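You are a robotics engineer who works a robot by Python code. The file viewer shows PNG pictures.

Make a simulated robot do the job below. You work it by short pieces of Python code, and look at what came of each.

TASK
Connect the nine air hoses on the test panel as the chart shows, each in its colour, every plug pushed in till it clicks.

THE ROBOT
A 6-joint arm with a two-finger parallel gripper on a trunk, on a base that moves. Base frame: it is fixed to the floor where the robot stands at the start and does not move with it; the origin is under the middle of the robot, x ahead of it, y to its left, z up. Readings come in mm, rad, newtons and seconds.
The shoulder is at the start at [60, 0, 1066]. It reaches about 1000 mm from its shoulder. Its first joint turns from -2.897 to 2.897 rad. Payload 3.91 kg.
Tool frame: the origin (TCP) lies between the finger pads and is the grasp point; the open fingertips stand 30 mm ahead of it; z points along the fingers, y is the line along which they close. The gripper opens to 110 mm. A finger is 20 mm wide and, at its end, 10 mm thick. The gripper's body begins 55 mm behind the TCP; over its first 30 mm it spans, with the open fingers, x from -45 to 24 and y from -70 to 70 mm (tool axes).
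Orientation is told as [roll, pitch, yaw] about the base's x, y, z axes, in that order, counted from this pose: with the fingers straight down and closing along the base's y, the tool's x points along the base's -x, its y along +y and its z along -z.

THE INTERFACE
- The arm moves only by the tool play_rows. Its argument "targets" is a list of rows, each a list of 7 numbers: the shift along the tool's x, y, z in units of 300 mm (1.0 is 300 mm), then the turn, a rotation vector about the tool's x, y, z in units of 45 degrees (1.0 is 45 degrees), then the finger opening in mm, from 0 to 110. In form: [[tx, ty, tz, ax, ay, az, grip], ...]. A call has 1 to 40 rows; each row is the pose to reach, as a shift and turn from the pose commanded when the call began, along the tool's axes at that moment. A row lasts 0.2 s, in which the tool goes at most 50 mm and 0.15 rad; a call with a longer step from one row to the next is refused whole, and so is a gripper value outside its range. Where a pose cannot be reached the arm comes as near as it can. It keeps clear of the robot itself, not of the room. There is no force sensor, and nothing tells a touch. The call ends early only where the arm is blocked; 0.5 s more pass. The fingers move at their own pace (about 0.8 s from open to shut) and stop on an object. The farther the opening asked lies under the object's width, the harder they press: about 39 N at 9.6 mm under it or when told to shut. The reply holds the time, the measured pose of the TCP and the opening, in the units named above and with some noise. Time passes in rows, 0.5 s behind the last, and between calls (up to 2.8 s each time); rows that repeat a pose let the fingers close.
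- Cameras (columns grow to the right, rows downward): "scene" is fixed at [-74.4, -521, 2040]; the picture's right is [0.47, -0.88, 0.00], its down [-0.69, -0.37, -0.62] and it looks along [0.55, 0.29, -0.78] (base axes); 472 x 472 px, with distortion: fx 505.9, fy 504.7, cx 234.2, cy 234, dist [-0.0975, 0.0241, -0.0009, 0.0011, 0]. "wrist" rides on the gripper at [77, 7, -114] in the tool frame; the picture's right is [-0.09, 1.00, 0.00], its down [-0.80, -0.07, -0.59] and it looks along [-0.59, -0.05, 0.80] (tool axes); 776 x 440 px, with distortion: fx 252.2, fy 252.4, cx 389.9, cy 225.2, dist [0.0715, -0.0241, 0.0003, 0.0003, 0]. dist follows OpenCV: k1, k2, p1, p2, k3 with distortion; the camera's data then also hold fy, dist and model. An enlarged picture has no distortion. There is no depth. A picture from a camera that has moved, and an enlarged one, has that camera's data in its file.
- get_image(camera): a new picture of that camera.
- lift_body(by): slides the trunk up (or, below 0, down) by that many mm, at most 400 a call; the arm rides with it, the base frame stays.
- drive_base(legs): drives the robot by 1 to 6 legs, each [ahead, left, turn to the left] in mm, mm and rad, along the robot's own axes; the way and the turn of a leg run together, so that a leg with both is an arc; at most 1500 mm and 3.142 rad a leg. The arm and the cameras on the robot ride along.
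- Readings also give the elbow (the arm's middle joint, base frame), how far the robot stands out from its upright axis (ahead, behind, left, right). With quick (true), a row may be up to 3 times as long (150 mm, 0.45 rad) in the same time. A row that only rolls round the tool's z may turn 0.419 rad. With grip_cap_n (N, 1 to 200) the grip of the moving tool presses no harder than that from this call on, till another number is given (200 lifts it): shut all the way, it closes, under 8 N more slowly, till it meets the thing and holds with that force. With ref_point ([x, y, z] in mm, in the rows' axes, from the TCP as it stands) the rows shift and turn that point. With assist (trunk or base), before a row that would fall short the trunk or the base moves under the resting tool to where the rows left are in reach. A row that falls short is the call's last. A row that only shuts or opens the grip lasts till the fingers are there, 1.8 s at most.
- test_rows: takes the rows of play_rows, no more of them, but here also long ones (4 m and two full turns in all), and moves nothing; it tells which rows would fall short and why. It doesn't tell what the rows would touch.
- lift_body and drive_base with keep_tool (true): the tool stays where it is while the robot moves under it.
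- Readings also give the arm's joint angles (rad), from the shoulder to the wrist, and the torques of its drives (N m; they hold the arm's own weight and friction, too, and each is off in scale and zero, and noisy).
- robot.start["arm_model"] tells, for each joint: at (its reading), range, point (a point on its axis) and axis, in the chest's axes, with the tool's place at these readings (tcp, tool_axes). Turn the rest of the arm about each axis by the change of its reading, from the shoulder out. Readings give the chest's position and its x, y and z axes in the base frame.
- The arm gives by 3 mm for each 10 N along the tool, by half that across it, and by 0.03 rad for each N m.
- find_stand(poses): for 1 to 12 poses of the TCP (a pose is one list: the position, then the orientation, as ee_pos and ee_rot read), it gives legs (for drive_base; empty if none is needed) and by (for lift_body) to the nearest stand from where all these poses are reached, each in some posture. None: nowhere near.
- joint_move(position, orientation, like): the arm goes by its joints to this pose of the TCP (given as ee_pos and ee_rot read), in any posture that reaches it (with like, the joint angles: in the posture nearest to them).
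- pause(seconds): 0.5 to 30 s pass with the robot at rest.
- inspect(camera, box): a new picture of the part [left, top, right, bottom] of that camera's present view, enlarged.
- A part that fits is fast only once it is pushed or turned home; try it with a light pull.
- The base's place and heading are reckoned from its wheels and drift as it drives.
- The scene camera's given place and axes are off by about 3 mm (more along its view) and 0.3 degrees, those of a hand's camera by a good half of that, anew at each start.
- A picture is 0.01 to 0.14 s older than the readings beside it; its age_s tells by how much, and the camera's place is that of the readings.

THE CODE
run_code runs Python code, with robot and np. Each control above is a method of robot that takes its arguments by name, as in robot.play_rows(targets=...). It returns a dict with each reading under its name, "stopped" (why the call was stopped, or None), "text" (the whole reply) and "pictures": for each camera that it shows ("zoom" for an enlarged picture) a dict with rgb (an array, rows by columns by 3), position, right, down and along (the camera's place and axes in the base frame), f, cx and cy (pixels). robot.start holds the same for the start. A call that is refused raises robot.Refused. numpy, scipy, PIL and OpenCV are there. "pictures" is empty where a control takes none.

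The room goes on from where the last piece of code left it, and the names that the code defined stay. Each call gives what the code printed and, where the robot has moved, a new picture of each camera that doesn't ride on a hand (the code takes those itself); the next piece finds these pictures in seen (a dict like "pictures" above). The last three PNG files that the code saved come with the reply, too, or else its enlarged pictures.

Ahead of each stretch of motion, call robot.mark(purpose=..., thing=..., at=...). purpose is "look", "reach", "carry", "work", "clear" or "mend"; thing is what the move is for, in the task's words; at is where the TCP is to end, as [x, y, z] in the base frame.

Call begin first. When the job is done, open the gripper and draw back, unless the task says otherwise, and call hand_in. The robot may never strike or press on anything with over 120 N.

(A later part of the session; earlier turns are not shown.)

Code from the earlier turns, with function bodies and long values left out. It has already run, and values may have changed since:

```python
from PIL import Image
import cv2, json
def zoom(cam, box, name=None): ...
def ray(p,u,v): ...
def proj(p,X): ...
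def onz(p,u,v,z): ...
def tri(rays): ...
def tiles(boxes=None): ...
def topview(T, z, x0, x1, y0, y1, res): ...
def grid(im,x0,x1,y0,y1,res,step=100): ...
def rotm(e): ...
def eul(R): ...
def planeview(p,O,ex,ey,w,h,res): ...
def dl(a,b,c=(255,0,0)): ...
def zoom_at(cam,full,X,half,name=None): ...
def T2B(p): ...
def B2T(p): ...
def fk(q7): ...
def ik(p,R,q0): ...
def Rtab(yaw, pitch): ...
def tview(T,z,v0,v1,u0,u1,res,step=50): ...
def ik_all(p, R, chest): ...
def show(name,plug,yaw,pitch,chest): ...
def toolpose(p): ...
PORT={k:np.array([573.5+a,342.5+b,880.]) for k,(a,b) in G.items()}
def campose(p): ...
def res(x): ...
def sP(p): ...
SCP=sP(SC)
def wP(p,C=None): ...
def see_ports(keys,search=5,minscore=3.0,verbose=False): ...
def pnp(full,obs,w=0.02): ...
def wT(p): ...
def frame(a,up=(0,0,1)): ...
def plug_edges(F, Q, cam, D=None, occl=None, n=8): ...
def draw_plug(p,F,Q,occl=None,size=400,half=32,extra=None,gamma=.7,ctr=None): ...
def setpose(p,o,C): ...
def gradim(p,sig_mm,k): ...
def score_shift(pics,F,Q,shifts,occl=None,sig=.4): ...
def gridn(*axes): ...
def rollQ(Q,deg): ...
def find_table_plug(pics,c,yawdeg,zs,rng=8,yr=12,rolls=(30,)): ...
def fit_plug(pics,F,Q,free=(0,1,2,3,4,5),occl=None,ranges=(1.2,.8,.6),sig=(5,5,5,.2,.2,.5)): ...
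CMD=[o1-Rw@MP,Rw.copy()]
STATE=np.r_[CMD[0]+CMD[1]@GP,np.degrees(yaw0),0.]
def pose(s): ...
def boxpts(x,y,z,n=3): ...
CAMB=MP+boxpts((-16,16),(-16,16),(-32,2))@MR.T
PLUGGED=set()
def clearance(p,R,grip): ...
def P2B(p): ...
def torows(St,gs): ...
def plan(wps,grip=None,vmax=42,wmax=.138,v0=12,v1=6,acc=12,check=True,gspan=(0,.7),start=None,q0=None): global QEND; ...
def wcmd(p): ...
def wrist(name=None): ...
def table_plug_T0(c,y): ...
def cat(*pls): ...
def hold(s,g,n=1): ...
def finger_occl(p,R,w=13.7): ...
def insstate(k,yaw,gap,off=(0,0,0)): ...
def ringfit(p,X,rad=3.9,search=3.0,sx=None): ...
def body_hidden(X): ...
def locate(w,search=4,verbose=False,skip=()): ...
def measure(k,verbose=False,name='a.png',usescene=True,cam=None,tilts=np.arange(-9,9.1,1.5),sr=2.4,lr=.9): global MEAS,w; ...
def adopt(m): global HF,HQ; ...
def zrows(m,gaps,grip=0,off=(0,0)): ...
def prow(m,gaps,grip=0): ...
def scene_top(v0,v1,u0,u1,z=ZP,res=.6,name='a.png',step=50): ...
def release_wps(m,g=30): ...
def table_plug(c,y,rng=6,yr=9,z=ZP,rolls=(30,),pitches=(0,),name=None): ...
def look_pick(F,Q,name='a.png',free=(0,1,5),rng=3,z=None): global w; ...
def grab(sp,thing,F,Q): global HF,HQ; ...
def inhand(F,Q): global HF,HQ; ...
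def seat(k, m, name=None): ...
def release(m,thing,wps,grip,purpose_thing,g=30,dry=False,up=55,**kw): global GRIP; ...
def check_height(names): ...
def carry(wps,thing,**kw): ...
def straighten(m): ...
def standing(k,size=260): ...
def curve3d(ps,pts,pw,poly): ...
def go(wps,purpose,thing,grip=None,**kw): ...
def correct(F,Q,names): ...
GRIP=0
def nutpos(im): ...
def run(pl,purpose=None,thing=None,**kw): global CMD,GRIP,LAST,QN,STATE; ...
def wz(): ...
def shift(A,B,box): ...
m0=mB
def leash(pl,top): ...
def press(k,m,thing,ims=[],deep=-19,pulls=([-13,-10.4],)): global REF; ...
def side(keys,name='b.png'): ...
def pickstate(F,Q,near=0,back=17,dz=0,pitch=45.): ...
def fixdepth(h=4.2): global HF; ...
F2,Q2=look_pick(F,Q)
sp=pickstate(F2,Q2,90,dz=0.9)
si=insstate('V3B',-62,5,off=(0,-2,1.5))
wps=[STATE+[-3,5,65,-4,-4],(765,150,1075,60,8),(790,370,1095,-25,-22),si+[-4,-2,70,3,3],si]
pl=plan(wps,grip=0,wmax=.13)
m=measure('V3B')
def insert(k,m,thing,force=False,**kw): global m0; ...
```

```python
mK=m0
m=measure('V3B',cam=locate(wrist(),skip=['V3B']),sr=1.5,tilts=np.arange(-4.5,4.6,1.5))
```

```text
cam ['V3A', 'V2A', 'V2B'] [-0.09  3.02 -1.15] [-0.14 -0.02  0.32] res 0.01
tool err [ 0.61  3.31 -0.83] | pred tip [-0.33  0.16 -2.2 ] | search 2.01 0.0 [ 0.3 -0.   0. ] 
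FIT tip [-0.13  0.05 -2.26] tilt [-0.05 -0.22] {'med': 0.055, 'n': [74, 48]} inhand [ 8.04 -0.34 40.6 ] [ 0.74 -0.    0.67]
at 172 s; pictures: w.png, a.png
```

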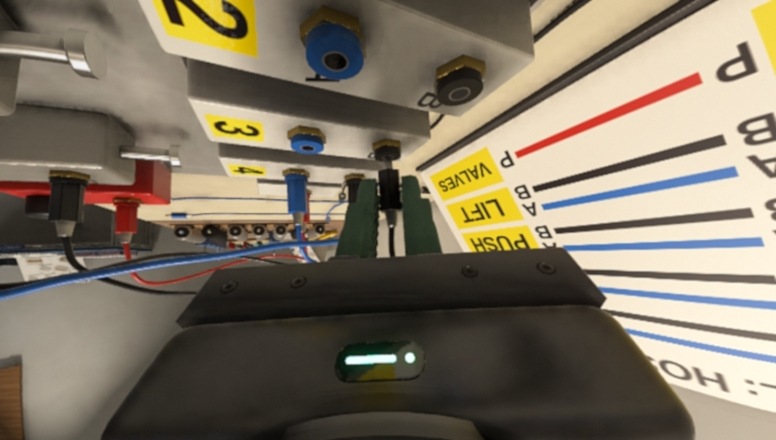

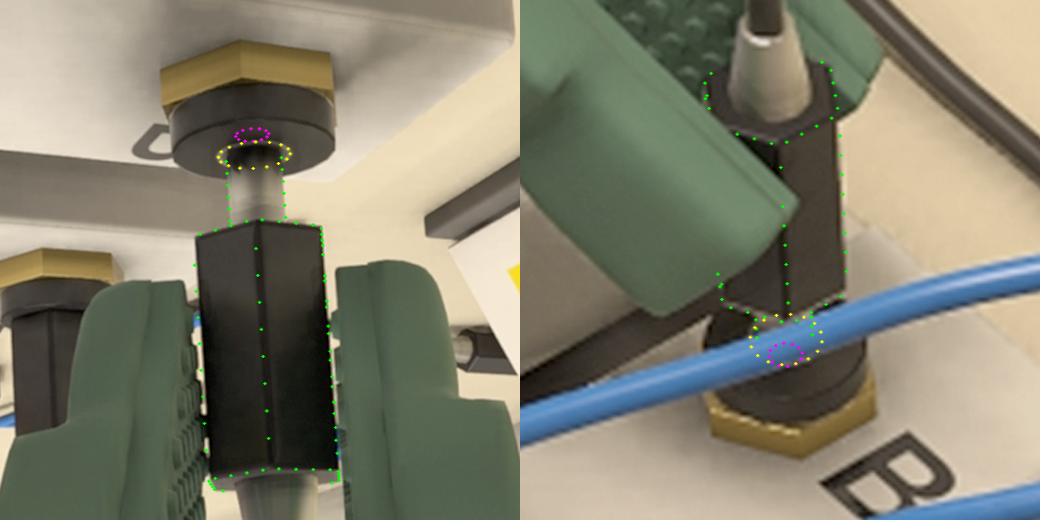

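```python
m['tip'][:2]=0; m0=m
press('V3B',m,'black plug in valve 3 B',[],pulls=([-13,-10.6],))
def insert(k,m,thing,**kw):
    global m0
    adopt(m); m0=m; z=m['tip'][2]
    run(zrows(m,[min(z,max(2.5,z-.7)),1.5,-1,-4.5]),'work',thing+': into the port')
    try: m2=measure(k,cam=locate(wrist(),skip=[k]),sr=1.5,tilts=np.arange(-3,3.1,1.5),name='c.png')
    except Exception as e: print('measure failed',e); return False
    g,i1=seat(k,m)
    if not(m2['tip'][2]<-1.9 and np.linalg.norm(m2['tip'][:2])<1.3):
        print('NOT ENTERED?'); return False
    m2['tip'][:2]=0; m2['tip'][2]=np.clip(m2['tip'][2],-6,-2.5); m0=m2
    press(k,m2,thing,[i1],pulls=([-13,-10.7],),**kw); return True
```

```text
t 173.5 err [-0.64  4.14  7.78] [-0.26 -0.31  0.6 ] grip 14.0 q [-36.  65.  67. -53.  68. 128.] tq [  2.78 -14.54  -0.8    1.69  -1.11  -0.04] stopped None
gap of body above collar 2.85 score 0.75
t 174.2 err [ 0.52  2.3  -0.42] [0.1  0.23 0.61] grip 14.0 q [-36.  65.  67. -52.  68. 127.] tq [  1.16 -27.08  -5.4   -0.61   1.11  -0.18] stopped None
cmd -10.6 MOVED 0.09 match 0.99
gap of body above collar 3.0 score 0.75
at 174 s; pictures: scene, a.png
```

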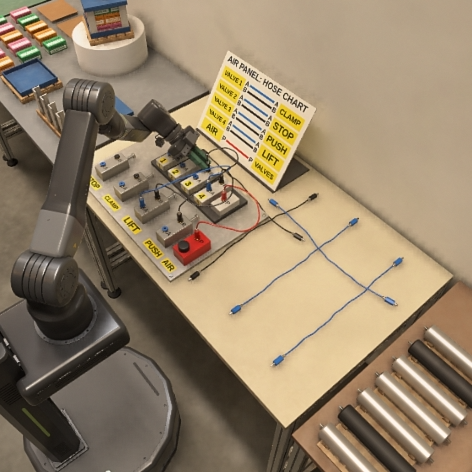

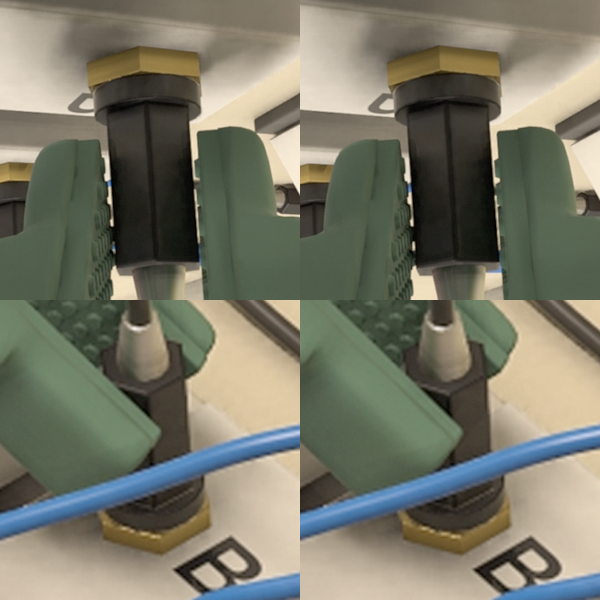

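```python
PLUGGED.add('V3B')
zs=sP(zoom('scene',[195,140,250,195],'a.png'))
zoom('wrist',[0,150,360,330],'b.png')
```

```text
at 174 s; pictures: a.png, b.png
```

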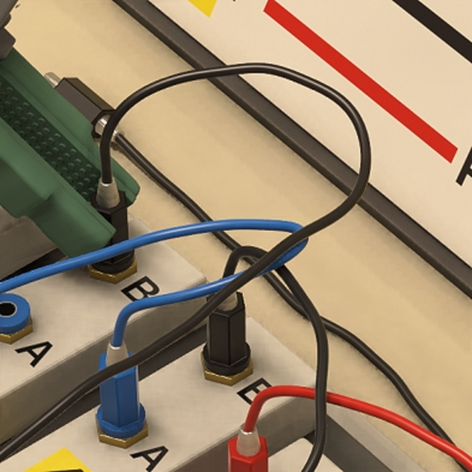

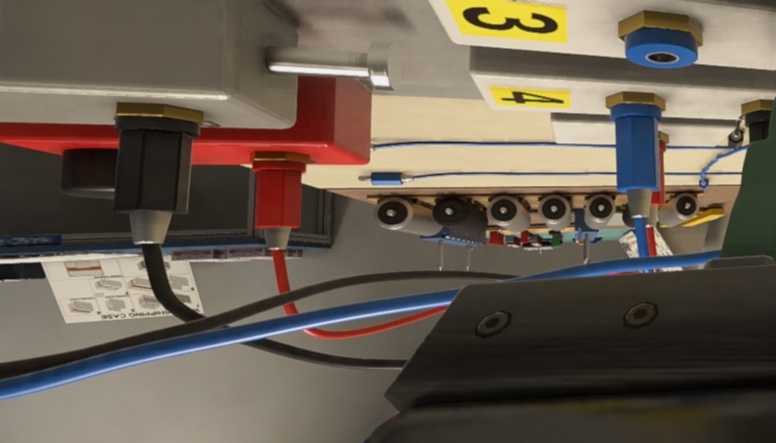

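```python
HAND=np.vstack([boxpts((-24,24),(-56,56),(-100,-55),4),boxpts((-45,-24),(-30,30),(-100,-55)),CAMB,boxpts((-45,45),(-45,45),(-250,-105),4),boxpts((40,90),(-3,17),(-135,-120))])
F,Q,ps=table_plug((1062,29),2,rng=5,yr=6,pitches=(0,3),name='b.png')
sp=pickstate(F,Q,-180,dz=1.2); print(sp)
wps=[(800,420,1120,-80,-25),(890,190,1100,-135,12),sp+[-18,8,80,8,-5],sp+[0,0,15,0,0]]
release(m0,'black plug in valve 3 B',wps,30,'blue hose for valve 3 A, far plug',up=70)
F2,Q2=look_pick(F,Q)
e=check_height(['K1F','B7F'])
```

```text
plug F [1074.     28.52  824.1 ] dir 1.1 score 0.95 roll 30 pitch 0 {'med': 0.04, 'n': [70]}
[1057.01   28.2   825.8  -178.94   45.  ]
rows 28 ikerr 0.0 min [-40.  46.  27. -52.  30. 110.] max [ 15.  80.  67.  23.  92. 150.] step [4. 4. 4. 5. 6. 5.] clear (7.0, 'finger-portV3B') at 0
t 174.9 err [-0.63  2.48 -0.92] [ 0.03  0.24 -0.01] grip 30.0 q [-36.  65.  67. -52.  68. 127.] tq [ -0.02 -25.87  -6.23  -0.78   0.31  -0.03] stopped None
t 181.5 err [-0.8   2.73 -0.79] [ 0.04 -0.03  0.41] grip 30.0 q [ 14.  79.  29.  23.  30. 149.] tq [ -0.23 -31.61  -9.12  -0.59  -1.05  -0.05] stopped None
wrist sees [1074.48   27.38  824.1 ] diff [ 0.48 -1.14  0.  ] dyaw -0.8 {'med': 0.031, 'n': [59]} tool [-5.23  1.14 49.91] [0.71 0.01 0.71]
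K1F [-4.53 -1.67  0.  ] {'med': 0.046, 'n': [75]}
B7F [-0.43 -1.72  0.  ] {'med': 0.074, 'n': [76]}
hand error [ 2.58  2.18 -0.04]
at 182 s; pictures: scene, b.png, w.png, a.png
```

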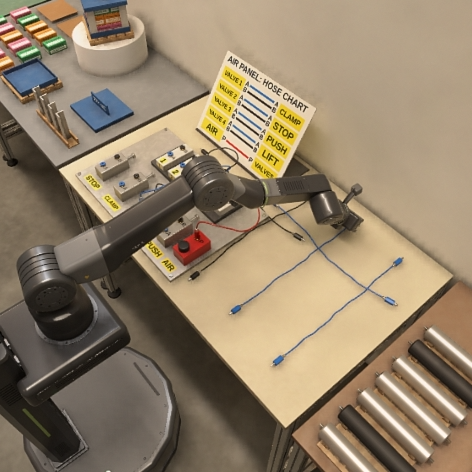

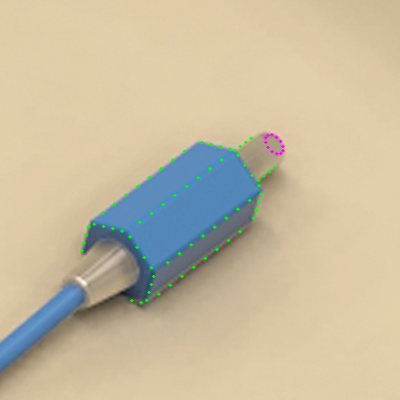

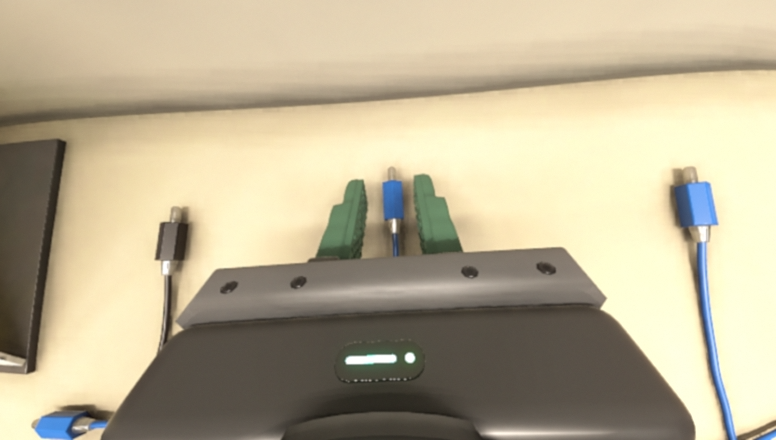

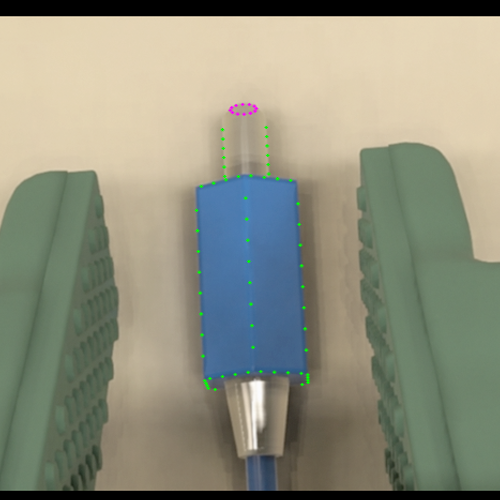

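```python
sp=pickstate(F2,Q2,-180,dz=1.0); grab(sp,'blue hose for valve 3 A, far plug',F2,Q2)
fixdepth()
carry([STATE+[-5,1,45,0,0],(995,42,1020,-172,40)],'blue hose to valve 3 A',v1=16)
zoom('scene',[240,170,420,350],'a.png'); w=wrist('w.png')
```

```text
t 182.8 err [0.2  0.6  0.41] [0.08 0.02 0.18] grip 14.0 q [ 14.  81.  28.  22.  28. 150.] tq [ -1.29 -28.7   -7.03  -0.35  -0.64  -0.02] stopped None
wrist sees [1074.54   27.4   824.1 ] diff [0.06 0.02 0.  ] dyaw -1.1 {'med': 0.042, 'n': [71]} tool [ 5.24 -0.02 38.88] [0.71 0.02 0.71]
inhand [ 5.1  -0.03 39.16]
rows 7 ikerr 0.0 min [ 14.  60.  28.  20.  28. 147.] max [ 15.  81.  38.  22.  46. 152.] step [0. 4. 3. 1. 4. 2.] clear (55.2, 'hand-table') at 0
t 184.7 err [2.55 2.32 0.46] [-0.06  0.4   0.01] grip 14.0 q [ 15.  60.  38.  20.  46. 147.] tq [ -0.44 -28.13 -10.2   -0.36  -0.76  -0.05] stopped None
at 185 s; pictures: scene, a.png, w.png
```

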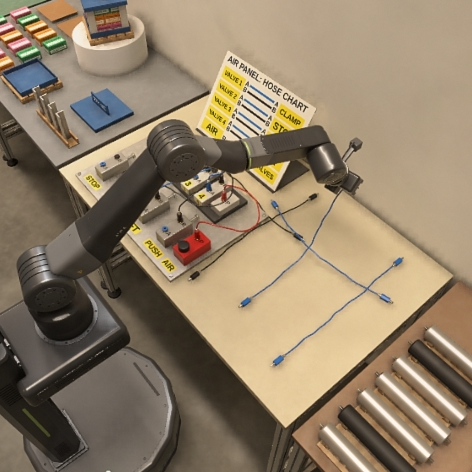

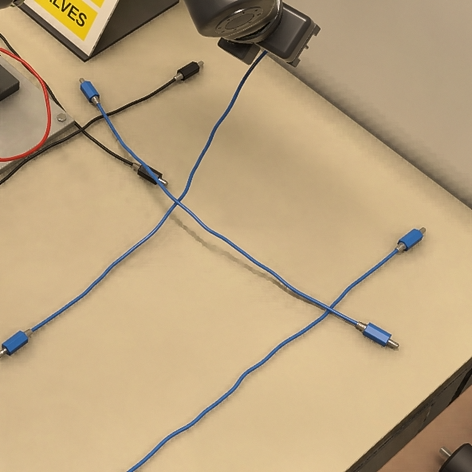

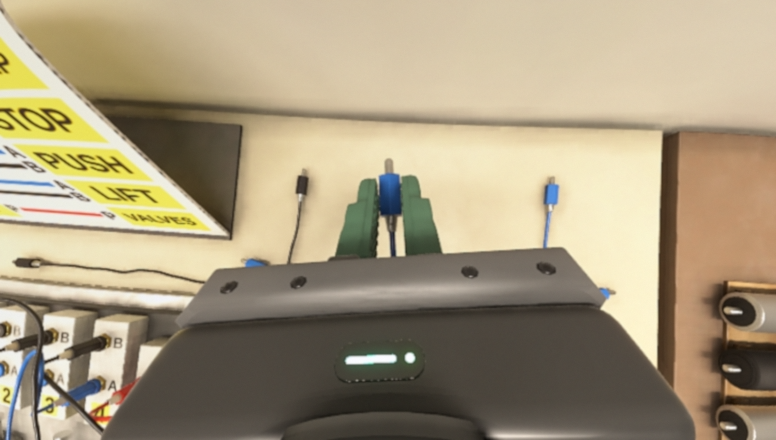

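```python
pl=plan([(985,40,1180,-172,45),(945,35,1365,-172,48)],grip=0,vmax=32,v0=14)
print(robot.test_rows(targets=torows(*pl))['text'])
```

```text
rows 13 ikerr 0.0 min [ 15.  48.   9.  19.  46. 147.] max [ 18.  60.  38.  21.  78. 158.] step [0. 2. 4. 0. 4. 1.] clear (143.2, 'finger-wall') at 0
every row is in reach
at 185 s; pictures: scene
```

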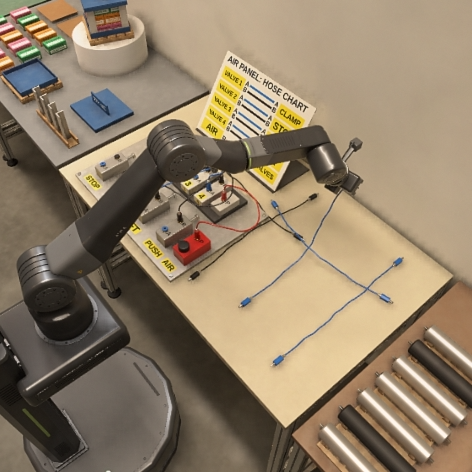

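```python
carry([(980,40,1180,-172,45),(925,38,1345,-172,48)],'blue hose: draw it out from under the crossing hose',vmax=32,v0=14)
zoom('scene',[230,150,420,340],'a.png'); w=wrist('w.png')
```

```text
rows 13 ikerr 0.0 min [ 15.  42.  23.  20.  46. 147.] max [ 18.  60.  38.  21.  71. 155.] step [0. 2. 2. 0. 3. 1.] clear (143.2, 'finger-wall') at 0
t 188.1 err [ 2.71  4.04 -0.32] [-0.03  0.21  0.47] grip 13.9 q [ 18.  42.  23.  20.  71. 155.] tq [ -1.   -23.38  -9.67  -0.36  -1.12   0.  ] stopped None
at 189 s; pictures: scene, a.png, w.png
```

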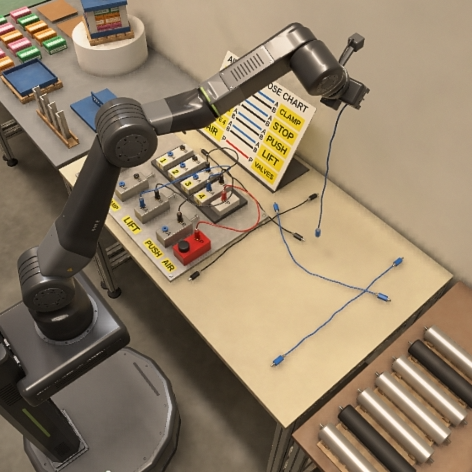

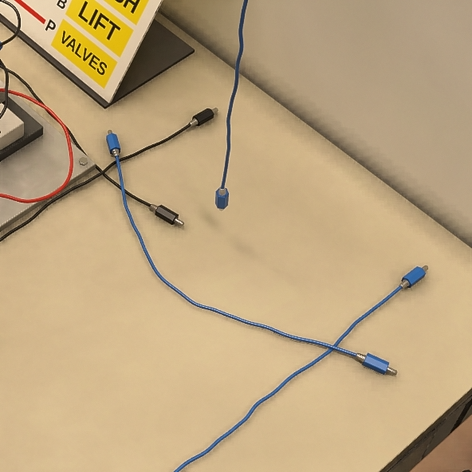

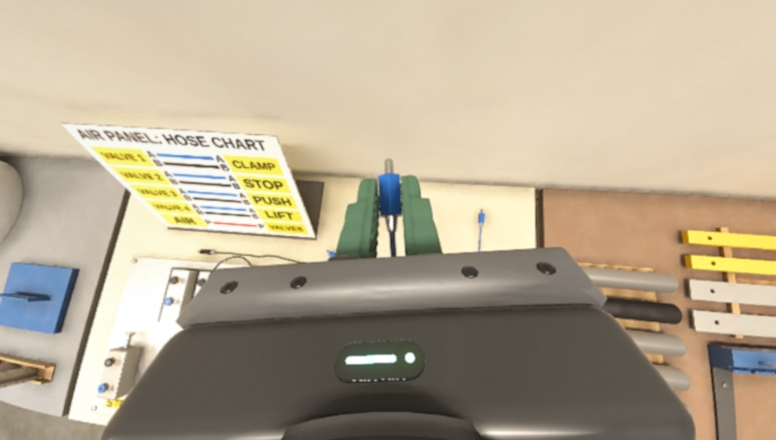

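```python
scene_top(480,1100,-280,420,res=.75,name='a.png')
```

```text
at 192 s; pictures: a.png
```

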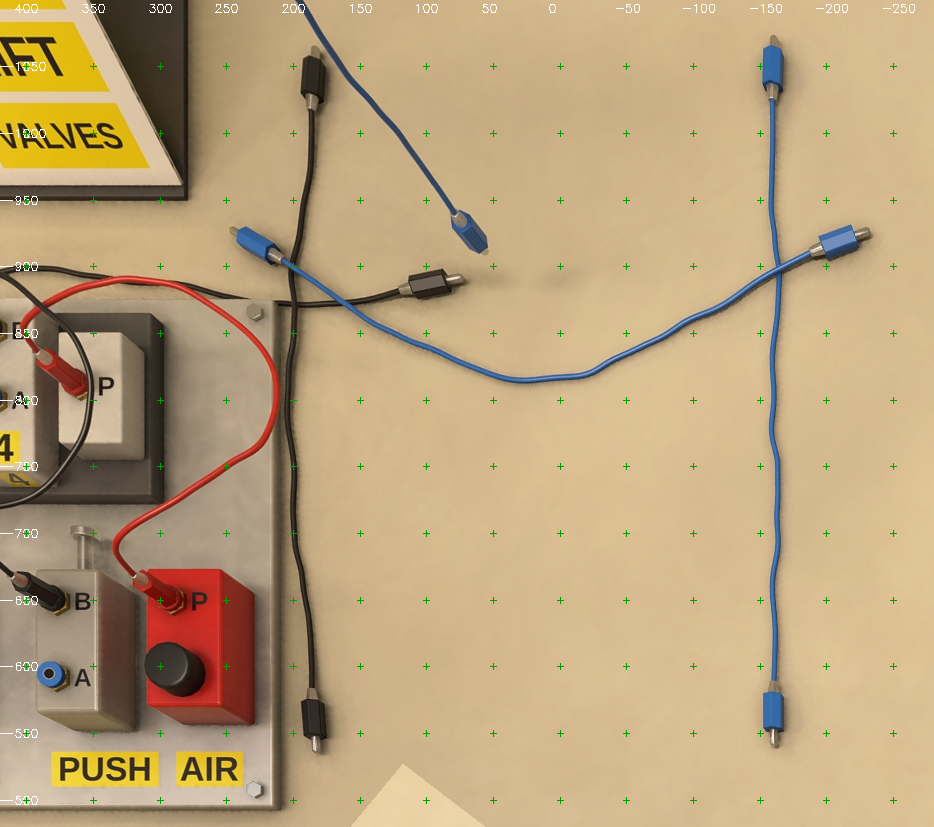

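```python
si=insstate('V3A',-70,5,off=(-0.5,-2.6,1.5)); print(si)
wps=[(790,20,1345,-165,45),(752,45,1268,-150,35),(752,170,1190,-120,12),(765,335,1120,-90,-18),(771,455,1020,-73,-40),si+[0,1,35,0,0],si]
carry(wps,'blue hose to valve 3 A',vmax=32,v0=8,acc=6)
zoom('scene',[120,110,350,340],'b.png')
m=measure('V3A')
```

```text
[772.2  456.52 915.66 -70.   -45.  ]
rows 32 ikerr 0.0 min [-39.  26.  23. -45.  69. 111.] max [ 28.  61.  70.  30.  89. 155.] step [5. 3. 4. 5. 4. 6.] clear (24.4, 'finger-portV3B') at 31
t 199.2 err [-0.51  2.85 -2.3 ] [-0.03  0.16  0.14] grip 13.9 q [-39.  61.  71. -45.  72. 132.] tq [ -0.69 -25.45  -5.31  -0.94   0.14   0.02] stopped None
Traceback (most recent call last):
  File "code97", line 6, in <module>
    m=measure('V3A')
  File "code29", line 4, in measure
    w=wrist('w.png'); o,C=locate(w,verbose=verbose) if cam is None else cam
                          ~~~~~~^^^^^^^^^^^^^^^^^^^
  File "code28", line 33, in locate
    s=least_squares(f,np.zeros(6),x_scale=[1,1,1,.001,.001,.001],loss='soft_l1',f_scale=.15)
  File "code28", line 32, in f
    return np.r_[np.concatenate([np.cross(Cc@d,PORT[k]-oo) for k,d in obs.items()]),x[:3]/2*.06,x[3:]/0.005*.06]
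                 ~~~~~~~~~~~~~~^^^^^^^^^^^^^^^^^^^^^^^^^^^^^^^^^^^^^^^^^^^^^^^^^^^^
ValueError: need at least one array to concatenate
at 199 s; pictures: scene, b.png, w.png
```

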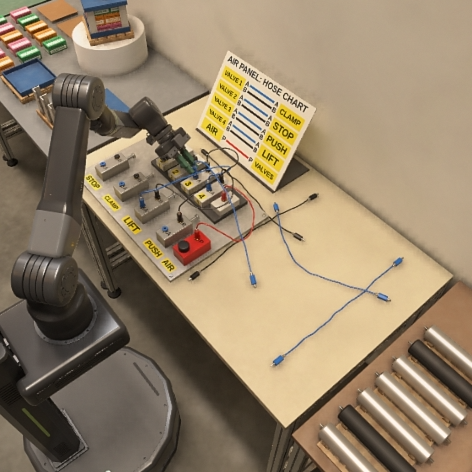

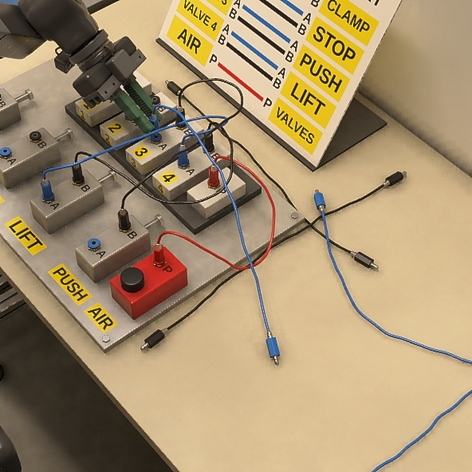

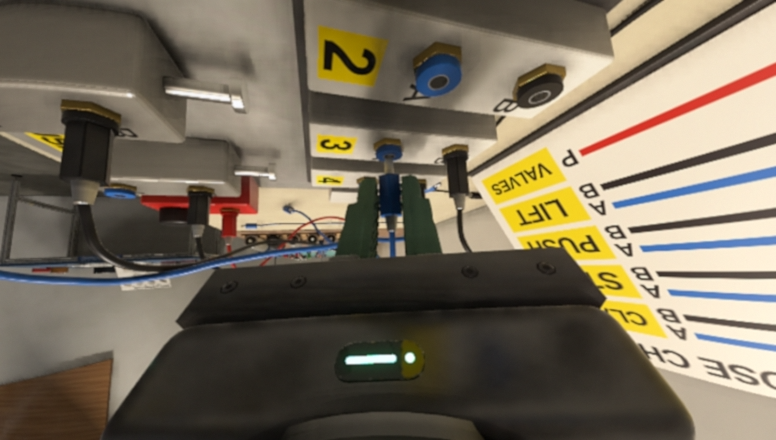

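```python
w=wrist(); ims=[]
for k in('V3A','V2A','V2B','PUSHA'):
    p=wcmd(zoom_at('wrist',wcmd(w),PORT[k],36)); c,rr,s=ringfit(p,PORT[k],search=4); print(k,c-PORT[k],rr,s)
    im=planeview(p,PORT[k],[0,-1,0],[-1,0,0],40,40,.133); im=np.clip((im/255.)**.6*255,0,255).astype(np.uint8)
    cv2.circle(im,(int((20-(c-PORT[k])[1])/.133),int((20-(c-PORT[k])[0])/.133)),int(rr/.133),(255,255,0),1); ims.append(im)
Image.fromarray(np.hstack(ims)).save('a.png')
```

```text
V3A [ 0.72 10.21  0.  ] 4.2317513865776535 0.7520870372744024
V2A [ 5.71 -1.27  0.  ] 3.4885278356044296 0.6566886074334651
V2B [ 6.96 -0.83  0.  ] 3.6403355674163196 1.2503954881474744
PUSHA [4.53 4.52 0.  ] 3.570267643016346 0.9899221366165092
at 199 s; pictures: a.png
```

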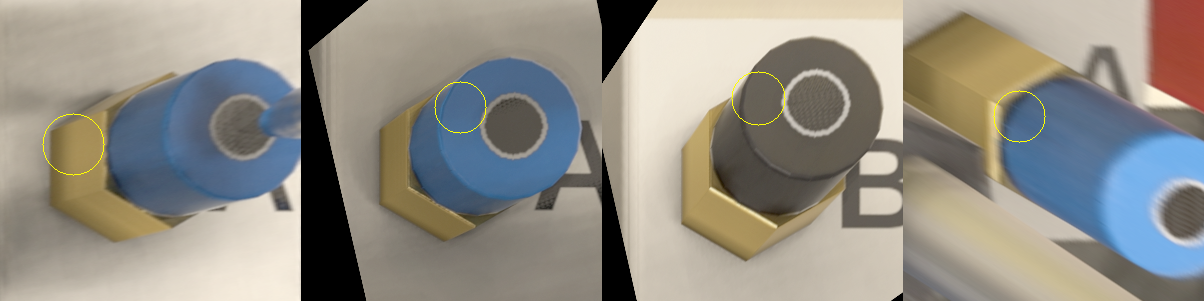

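```python
locate.__defaults__=(7,False,())
m=measure('V3A',True)
```

```text
PUSHA [ -8.21 -17.75   0.  ] 4.08 4.82
V3A [  3.15 -12.39   0.  ] 4.1 2.43
V2A [ 3.29 -8.24  0.  ] 4.14 3.92
V2B [ 6.33 -8.39  0.  ] 4.09 6.09
cam ['PUSHA', 'V3A', 'V2A', 'V2B'] [-0.38  3.26 -4.06] [0.01 0.09 0.08] res 0.02
tool err [-0.23  3.32 -4.15] | pred tip [-0.77  0.74  2.33] | search 1.98 1.5 [-0.3  0.3  0. ] 
FIT tip [-0.98  1.45  2.24] tilt [0.39 1.89] {'med': 0.043, 'n': [73, 58]} inhand [ 5.45  0.02 38.94] [0.73 0.02 0.69]
at 199 s; pictures: w.png, a.png
```

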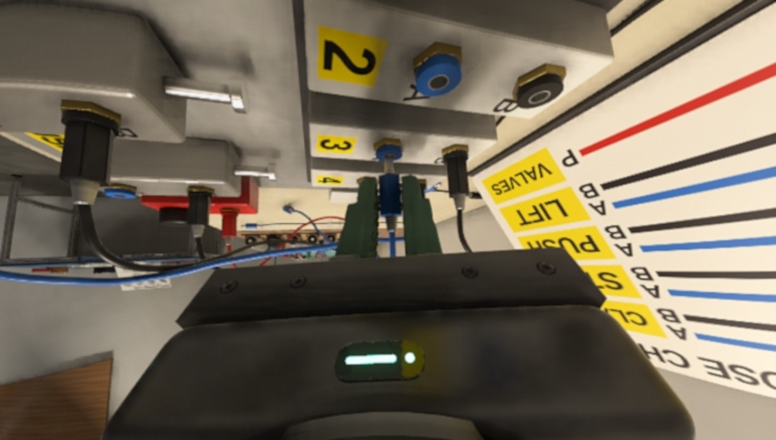

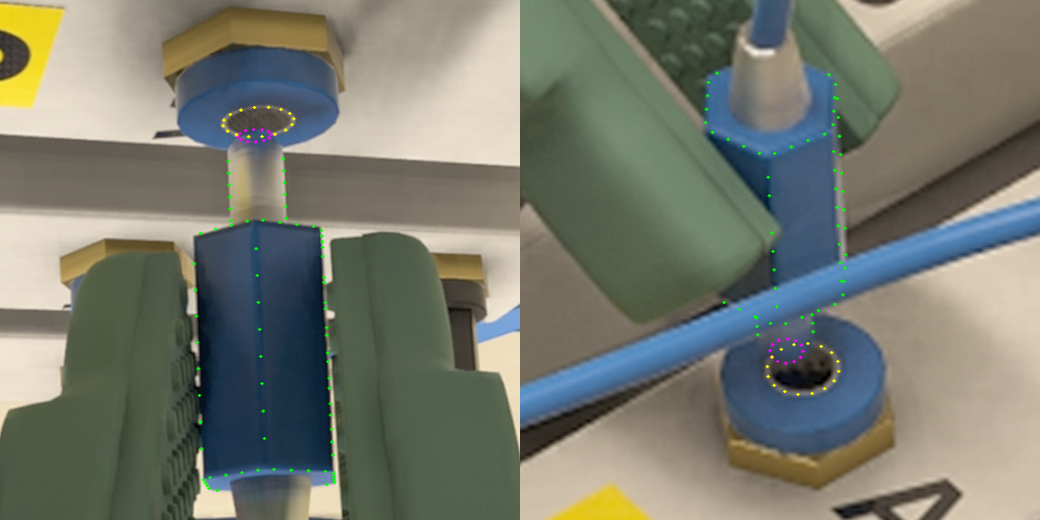

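```python
m['tip'][:2]*=0.8; m['tip'][2]+=1.3
insert('V3A',straighten(m),'blue plug in valve 3 A')
scene_top(600,860,-20,320,res=.45,name='b.png')
```

```text
pitch -> -46.6 tilt [0.95 0.35]
t 200.3 err [-1.09  2.33  0.23] [-0.15  0.24  0.12] grip 13.9 q [-39.  63.  70. -46.  73. 133.] tq [  0.4  -23.5   -5.88  -0.36   0.12  -0.08] stopped None
cam ['PUSHA', 'V2A', 'V2B'] [-0.23  3.51 -2.59] [-0.35  0.08  0.09] res 0.03
tool err [-0.06  3.45 -1.86] | pred tip [-0.01  0.15 -3.37] | search 2.0 0.0 [ 0. -0.  0.] 
FIT tip [-0.07  0.18 -3.39] tilt [0.87 0.09] {'med': 0.046, 'n': [73, 58]} inhand [ 5.48 -0.01 38.94] [0.73 0.02 0.69]
gap of body above collar 8.1 score 0.86
t 201.4 err [-0.2   4.57  4.84] [-0.45 -0.12  0.26] grip 13.9 q [-39.  63.  70. -47.  72. 134.] tq [  2.23 -14.78  -2.14   1.35  -1.34   0.03] stopped None
gap of body above collar -0.75 score 0.71
t 202.2 err [ 0.69  2.72 -3.36] [-0.15  0.24  0.12] grip 13.9 q [-39.  63.  70. -46.  72. 134.] tq [  1.12 -25.26  -4.96  -0.57   0.54  -0.07] stopped None
cmd -10.7 MOVED 0.04 match 0.99
gap of body above collar -0.75 score 0.75
at 202 s; pictures: scene, c.png, a.png, b.png
```

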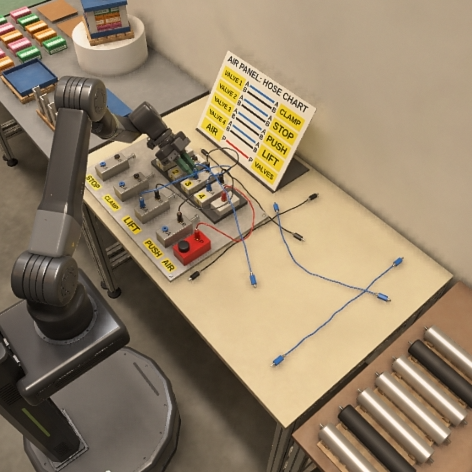

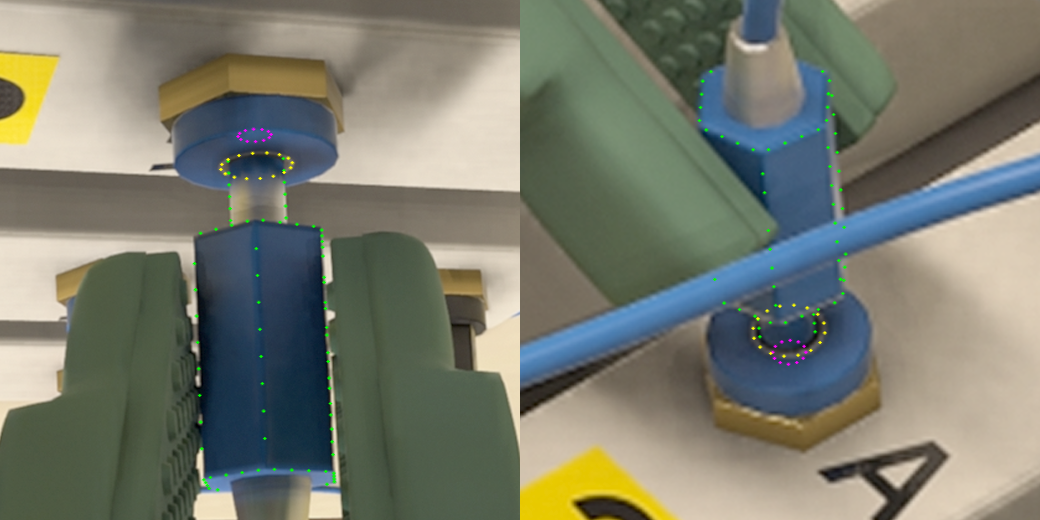

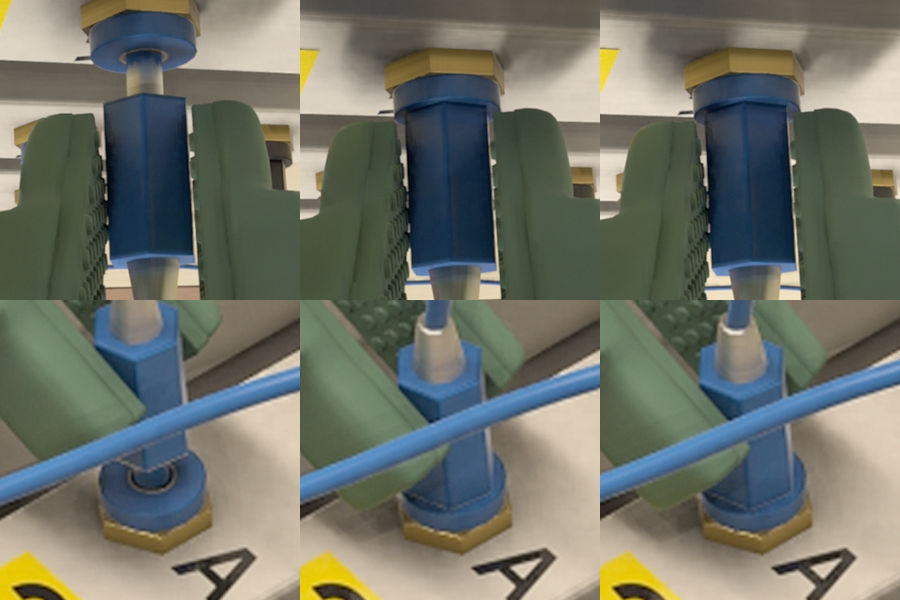

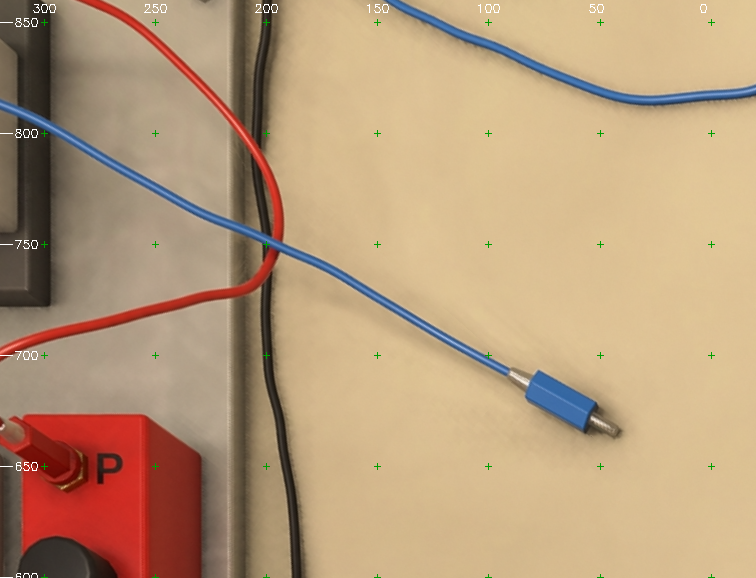

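```python
PLUGGED.add('V3A')
F,Q,ps=table_plug((679,66),-117,rng=4,yr=6,pitches=(0,3,6,9),rolls=(30,0),name='b.png')
tilt=np.degrees(np.arcsin(-Q[2,2]))
sp=pickstate(F,Q,60,dz=0.8,pitch=max(45,50-tilt)); print(sp,tilt)
wps=[(745,400,1110,-45,-22),(690,150,1075,35,18),sp+[-3,-5,85,-3,-4],sp+[0,0,15,0,0]]
release(m0,'blue plug in valve 3 A',wps,30,'blue hose, second plug',up=70,wmax=.13)
F2,Q2=look_pick(F,Q,rng=5)
zoom('scene',[150,160,290,300],'b.png')
```

```text
plug F [672.17  54.21 824.1 ] dir -117.5 score 0.93 roll 30 pitch 9 {'med': 0.034, 'n': [72]}
[679.92  69.1  828.06  62.51  45.  ] 8.999999999999998
rows 30 ikerr 0.0 min [-42.  28.  65. -46.  65. -44.] max [  2.  63.  84.  -0.  87. 134.] step [ 4.  6.  3.  6.  5. 12.] clear (6.0, 'finger-portV3A') at 0
t 203.0 err [-0.57  1.57 -1.26] [-0.18  0.31  0.1 ] grip 30.1 q [-39.  63.  70. -46.  72. 134.] tq [ -0.91 -24.73  -6.32  -0.88   0.36  -0.03] stopped None
t 209.8 err [ 0.66 -0.83  0.75] [ 0.16  0.14 -0.12] grip 30.1 q [  1.  62.  84. -44.  66. -33.] tq [  0.1  -23.57  -4.61  -0.49   0.38  -0.09] stopped None
wrist sees [669.81  54.74 824.1 ] diff [-2.35  0.54  0.  ] dyaw 1.8 {'med': 0.035, 'n': [58]} tool [-6.86  2.34 51.47] [ 0.59 -0.03  0.81]
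at 210 s; pictures: scene, w.png, a.png, b.png
```

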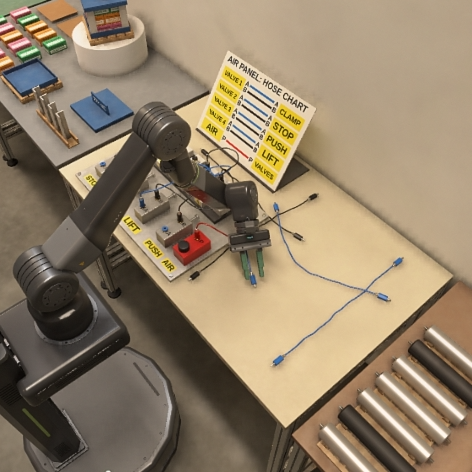

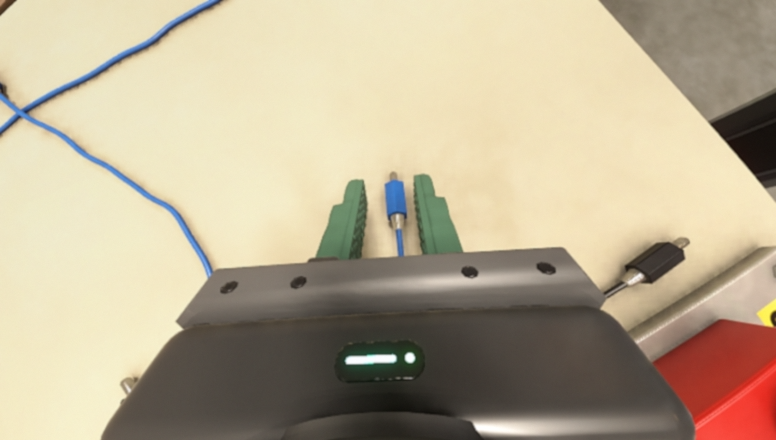

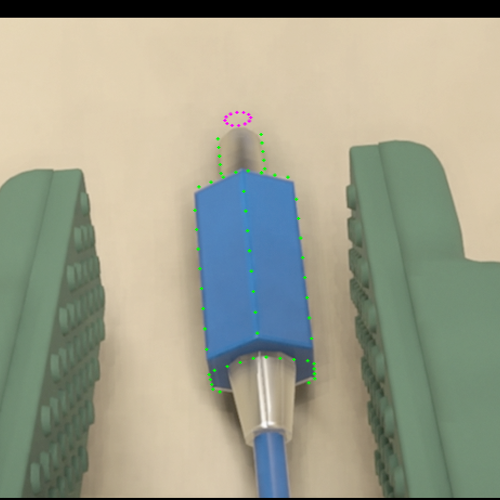

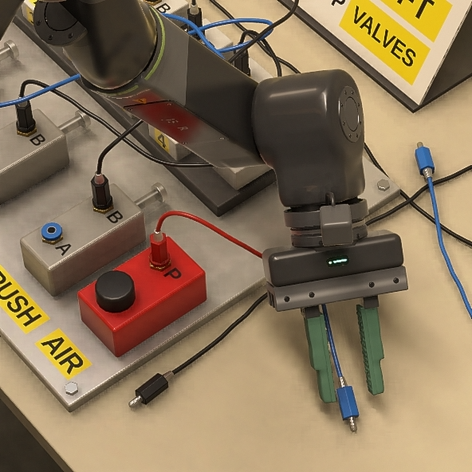

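```python
def stereo_plug(c,y,pitches,yr=3,zr=3,rng=4,rolls=(30,),z0=None,name='a.png',e=(0,0,0)):
    global w
    w=wrist(); X=np.array(c,float); oc=finger_occl(*CMD,max(GRIP,13.7))
    pz=wcmd(zoom_at('wrist',wcmd(w),X,45)); pz['position']=pz['position']+np.array(e); ps=sP(zoom_at('scene',SCP,X,16)); best=None
    sh=gridn(np.arange(-rng,rng+.1,.8),np.arange(-rng,rng+.1,.8),np.arange(-zr,zr+.1,.8))
    for ro in rolls:
      for pt in pitches:
        for yy in np.arange(y-yr,y+yr+.1,3):
            a=np.array([np.cos(np.radians(yy))*np.cos(np.radians(pt)),np.sin(np.radians(yy))*np.cos(np.radians(pt)),-np.sin(np.radians(pt))])
            F=X+13*a; Q=rollQ(frame(a),ro)
            s=score_shift([pz,ps],F,Q,sh,oc,sig=.4); i=s.argmax()
            if best is None or s[i]>best[0]: best=(s[i],F+sh[i],Q,ro,pt)
    F,Q,inf=fit_plug([pz,ps],best[1],best[2],occl=oc,ranges=(1.2,.8,.6))
    print('F',F,'dir',round(np.degrees(np.arctan2(Q[1,2],Q[0,2])),1),'tilt',round(np.degrees(np.arcsin(-Q[2,2])),1),best[0],best[3:],inf,'tip z',(F+12*Q[:,2])[2])
    Image.fromarray(np.hstack([draw_plug(p,F,Q,oc,size=450,half=34) for p in(pz,ps)])).save(name)
    return F,Q
F3,Q3=stereo_plug((677,66,829),-116,(9,14,19,24,29))
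```

```text
F [670.53  55.15 822.95] dir -114.4 tilt 19.0 1.6438829034394375 (30, 19) {'med': 0.063, 'n': [58, 54]} tip z 819.0420654129713
at 210 s; pictures: a.png
```

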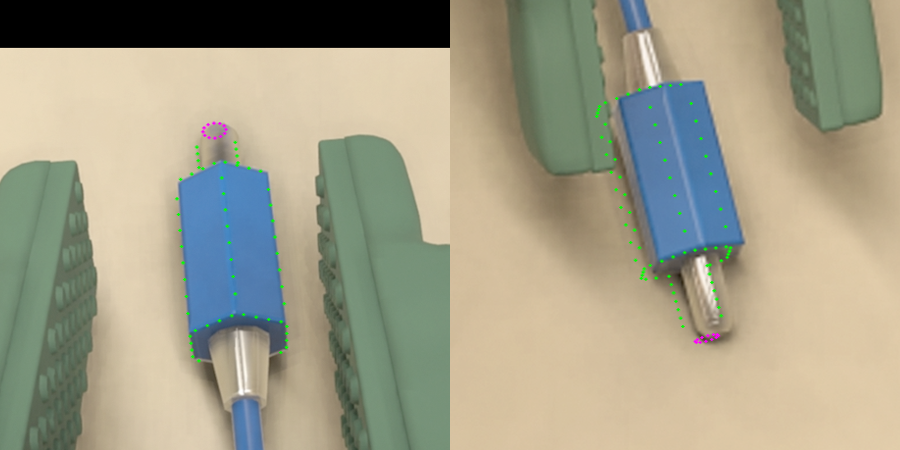

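```python
g=F3-17*Q3[:,2]; sp=np.array([g[0],g[1],826.8,65.5,39.]); print(sp)
go([sp],'reach','blue hose, second plug',v0=6,v1=4)
F3,Q3=stereo_plug(F3-13*Q3[:,2]+[1.5,-0.8,0.5],-115,(7,11,15,19,23),e=(1.8,-0.9,0.5))
print('tool',CMD[1].T@(F3-[1.8,-0.9,0.5]-CMD[0]),CMD[1].T@Q3[:,2])
```

```text
[677.17  69.79 826.8   65.5   39.  ]
rows 4 ikerr 0.0 min [  1.  61.  84. -44.  58. -35.] max [  2.  62.  87. -43.  66. -33.] step [0. 0. 1. 0. 3. 1.] clear (47.4, 'hand-table') at 3
t 210.9 err [0.2  1.19 1.56] [-0.02  0.01 -0.16] grip 30.1 q [  2.  61.  88. -43.  58. -35.] tq [ -0.48 -22.61  -3.47  -0.46   0.25  -0.04] stopped None
F [672.27  54.07 823.6 ] dir -116.9 tilt 20.0 1.9718243528393344 (30, 19) {'med': 0.077, 'n': [57, 76]} tip z 819.5002269255875
tool [ 4.56 -0.05 38.87] [0.51 0.04 0.86]
at 211 s; pictures: scene, a.png
```

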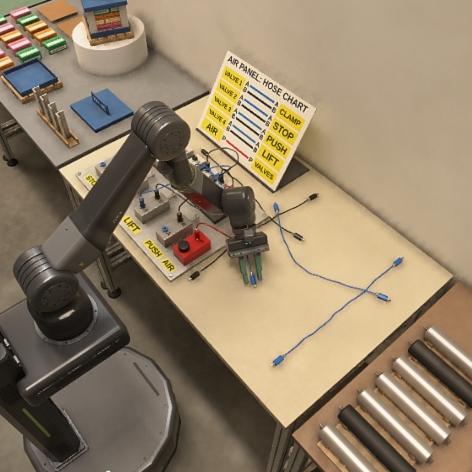

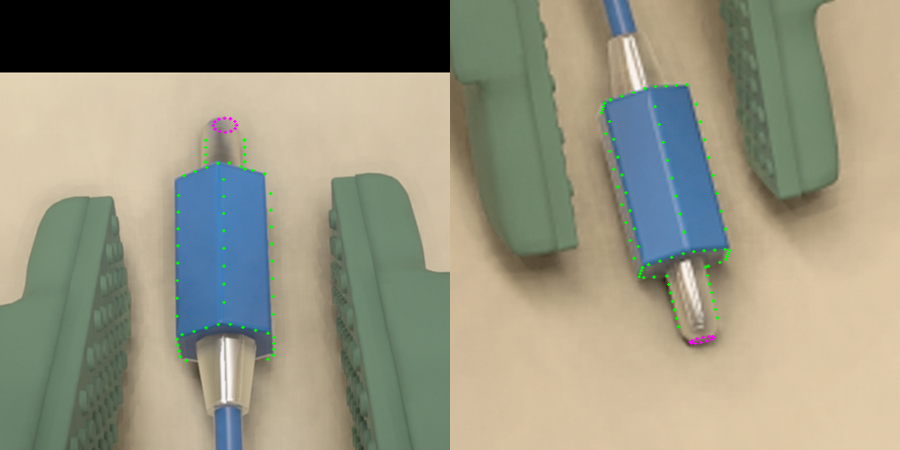

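```python
run(hold(STATE,0),'reach','blue hose, second plug')
a_t=np.array([0.515,0,0.857]); Qt=np.stack([[0.857,0,-0.515],[0,1,0],a_t],1); 
Fw=CMD[0]+CMD[1]@np.array([4.8,-0.15,39.0]); Qw=CMD[1]@Qt
F2,Q2=look_pick(Fw,Qw,rng=2,free=(0,1,3,4,5))
HF=CMD[1].T@(F2-CMD[0]); HQ=CMD[1].T@Q2; print(HF,HQ)
si=insstate('PUSHA',-35,6,off=(0,-1.5,1)); print(si)
wps=[STATE+[2,6,55,-3,-4],(640,150,1050,25,10),(565,300,1030,-28,-22),si+[-6,-3,45,0,0],si]
pl=plan(wps,grip=0,wmax=.12); leash(pl,PORT['V3A']+[0,0,36])
```

```text
t 211.7 err [-0.65  1.71  0.26] [ 0.02  0.09 -0.23] grip 13.8 q [  2.  61.  88. -43.  58. -35.] tq [ -0.49 -22.63  -3.98  -0.6    0.36  -0.05] stopped None
wrist sees [670.54  55.03 823.16] diff [0.1  0.35 0.  ] dyaw -0.4 {'med': 0.037, 'n': [57]} tool [ 4.52 -0.09 38.77] [0.54 0.01 0.84]
[ 4.52 -0.09 38.77] [[ 0.84 -0.02  0.54]
 [ 0.02  1.    0.01]
 [-0.54  0.    0.84]]
[574.89 340.04 915.5  -35.   -32.46]
rows 24 ikerr 0.0 min [-34.  11.  82. -90.  29. -44.] max [  4.  61. 131.  -0.  77. 150.] step [ 6.  6.  4. 17.  5. 24.] clear (30.4, 'finger-portPUSHA') at 23
[386, 379, 371, 367, 365, 365, 365, 364, 359, 352, 345, 337, 330, 324, 317, 311, 304, 296, 282, 262, 248, 239, 234, 232]
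at 212 s; pictures: scene, w.png, a.png
```

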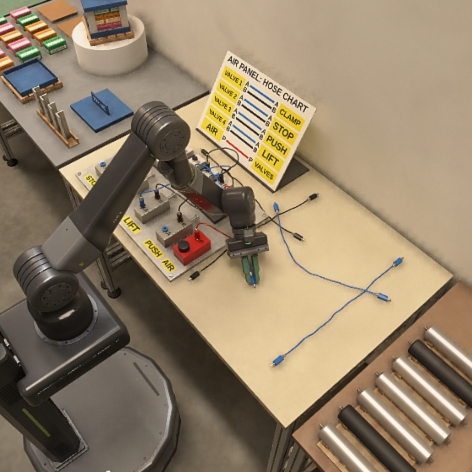

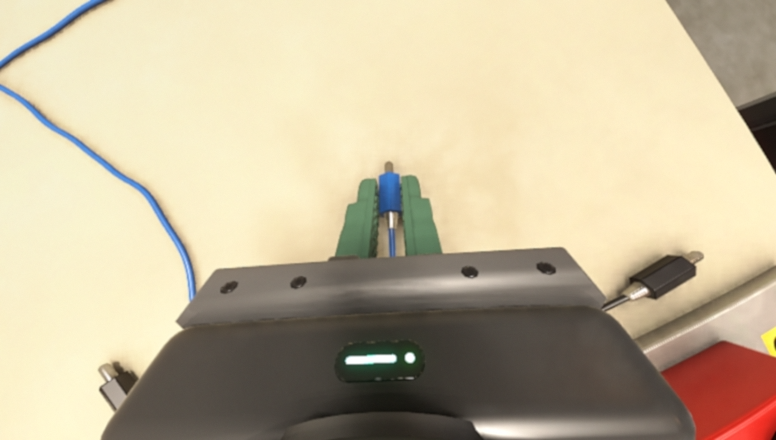

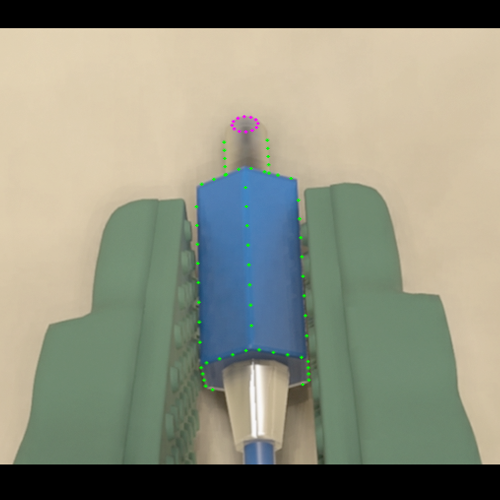

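```python
carry(wps,'blue hose to PUSH A',wmax=.12)
zoom('scene',[110,110,320,320],'b.png')
m=measure('PUSHA',True)
```

```text
rows 24 ikerr 0.0 min [-34.  11.  82. -90.  29. -44.] max [  4.  61. 131.  -0.  77. 150.] step [ 6.  6.  4. 17.  5. 24.] clear (30.4, 'finger-portPUSHA') at 23
t 217.7 err [-1.35  0.84  0.96] [0.03 0.22 0.19] grip 13.8 q [-29.  34. 131. -90.  29. 150.] tq [  0.74 -12.37  -2.21  -0.05   0.2    0.01] stopped None
PUSHA [ 2.38 -1.67  0.  ] 3.93 3.57
V2A [ 4.55 -0.51  0.  ] 3.96 5.31
V2B [ 5.39 -0.45  0.  ] 3.9 4.41
cam ['PUSHA', 'V2A', 'V2B'] [-1.5   0.86 -0.32] [0.07 0.13 0.06] res 0.0
tool err [-1.53  1.03 -0.64] | pred tip [-1.63 -0.4   6.32] | search 2.03 0.0 [ 0.6 -0.3 -0.2] 
FIT tip [-1.46 -0.81  6.14] tilt [-0.33  0.46] {'med': 0.064, 'n': [59, 24]} inhand [ 4.24 -0.29 39.17] [0.54 0.   0.84]
at 218 s; pictures: scene, b.png, w.png, a.png
```

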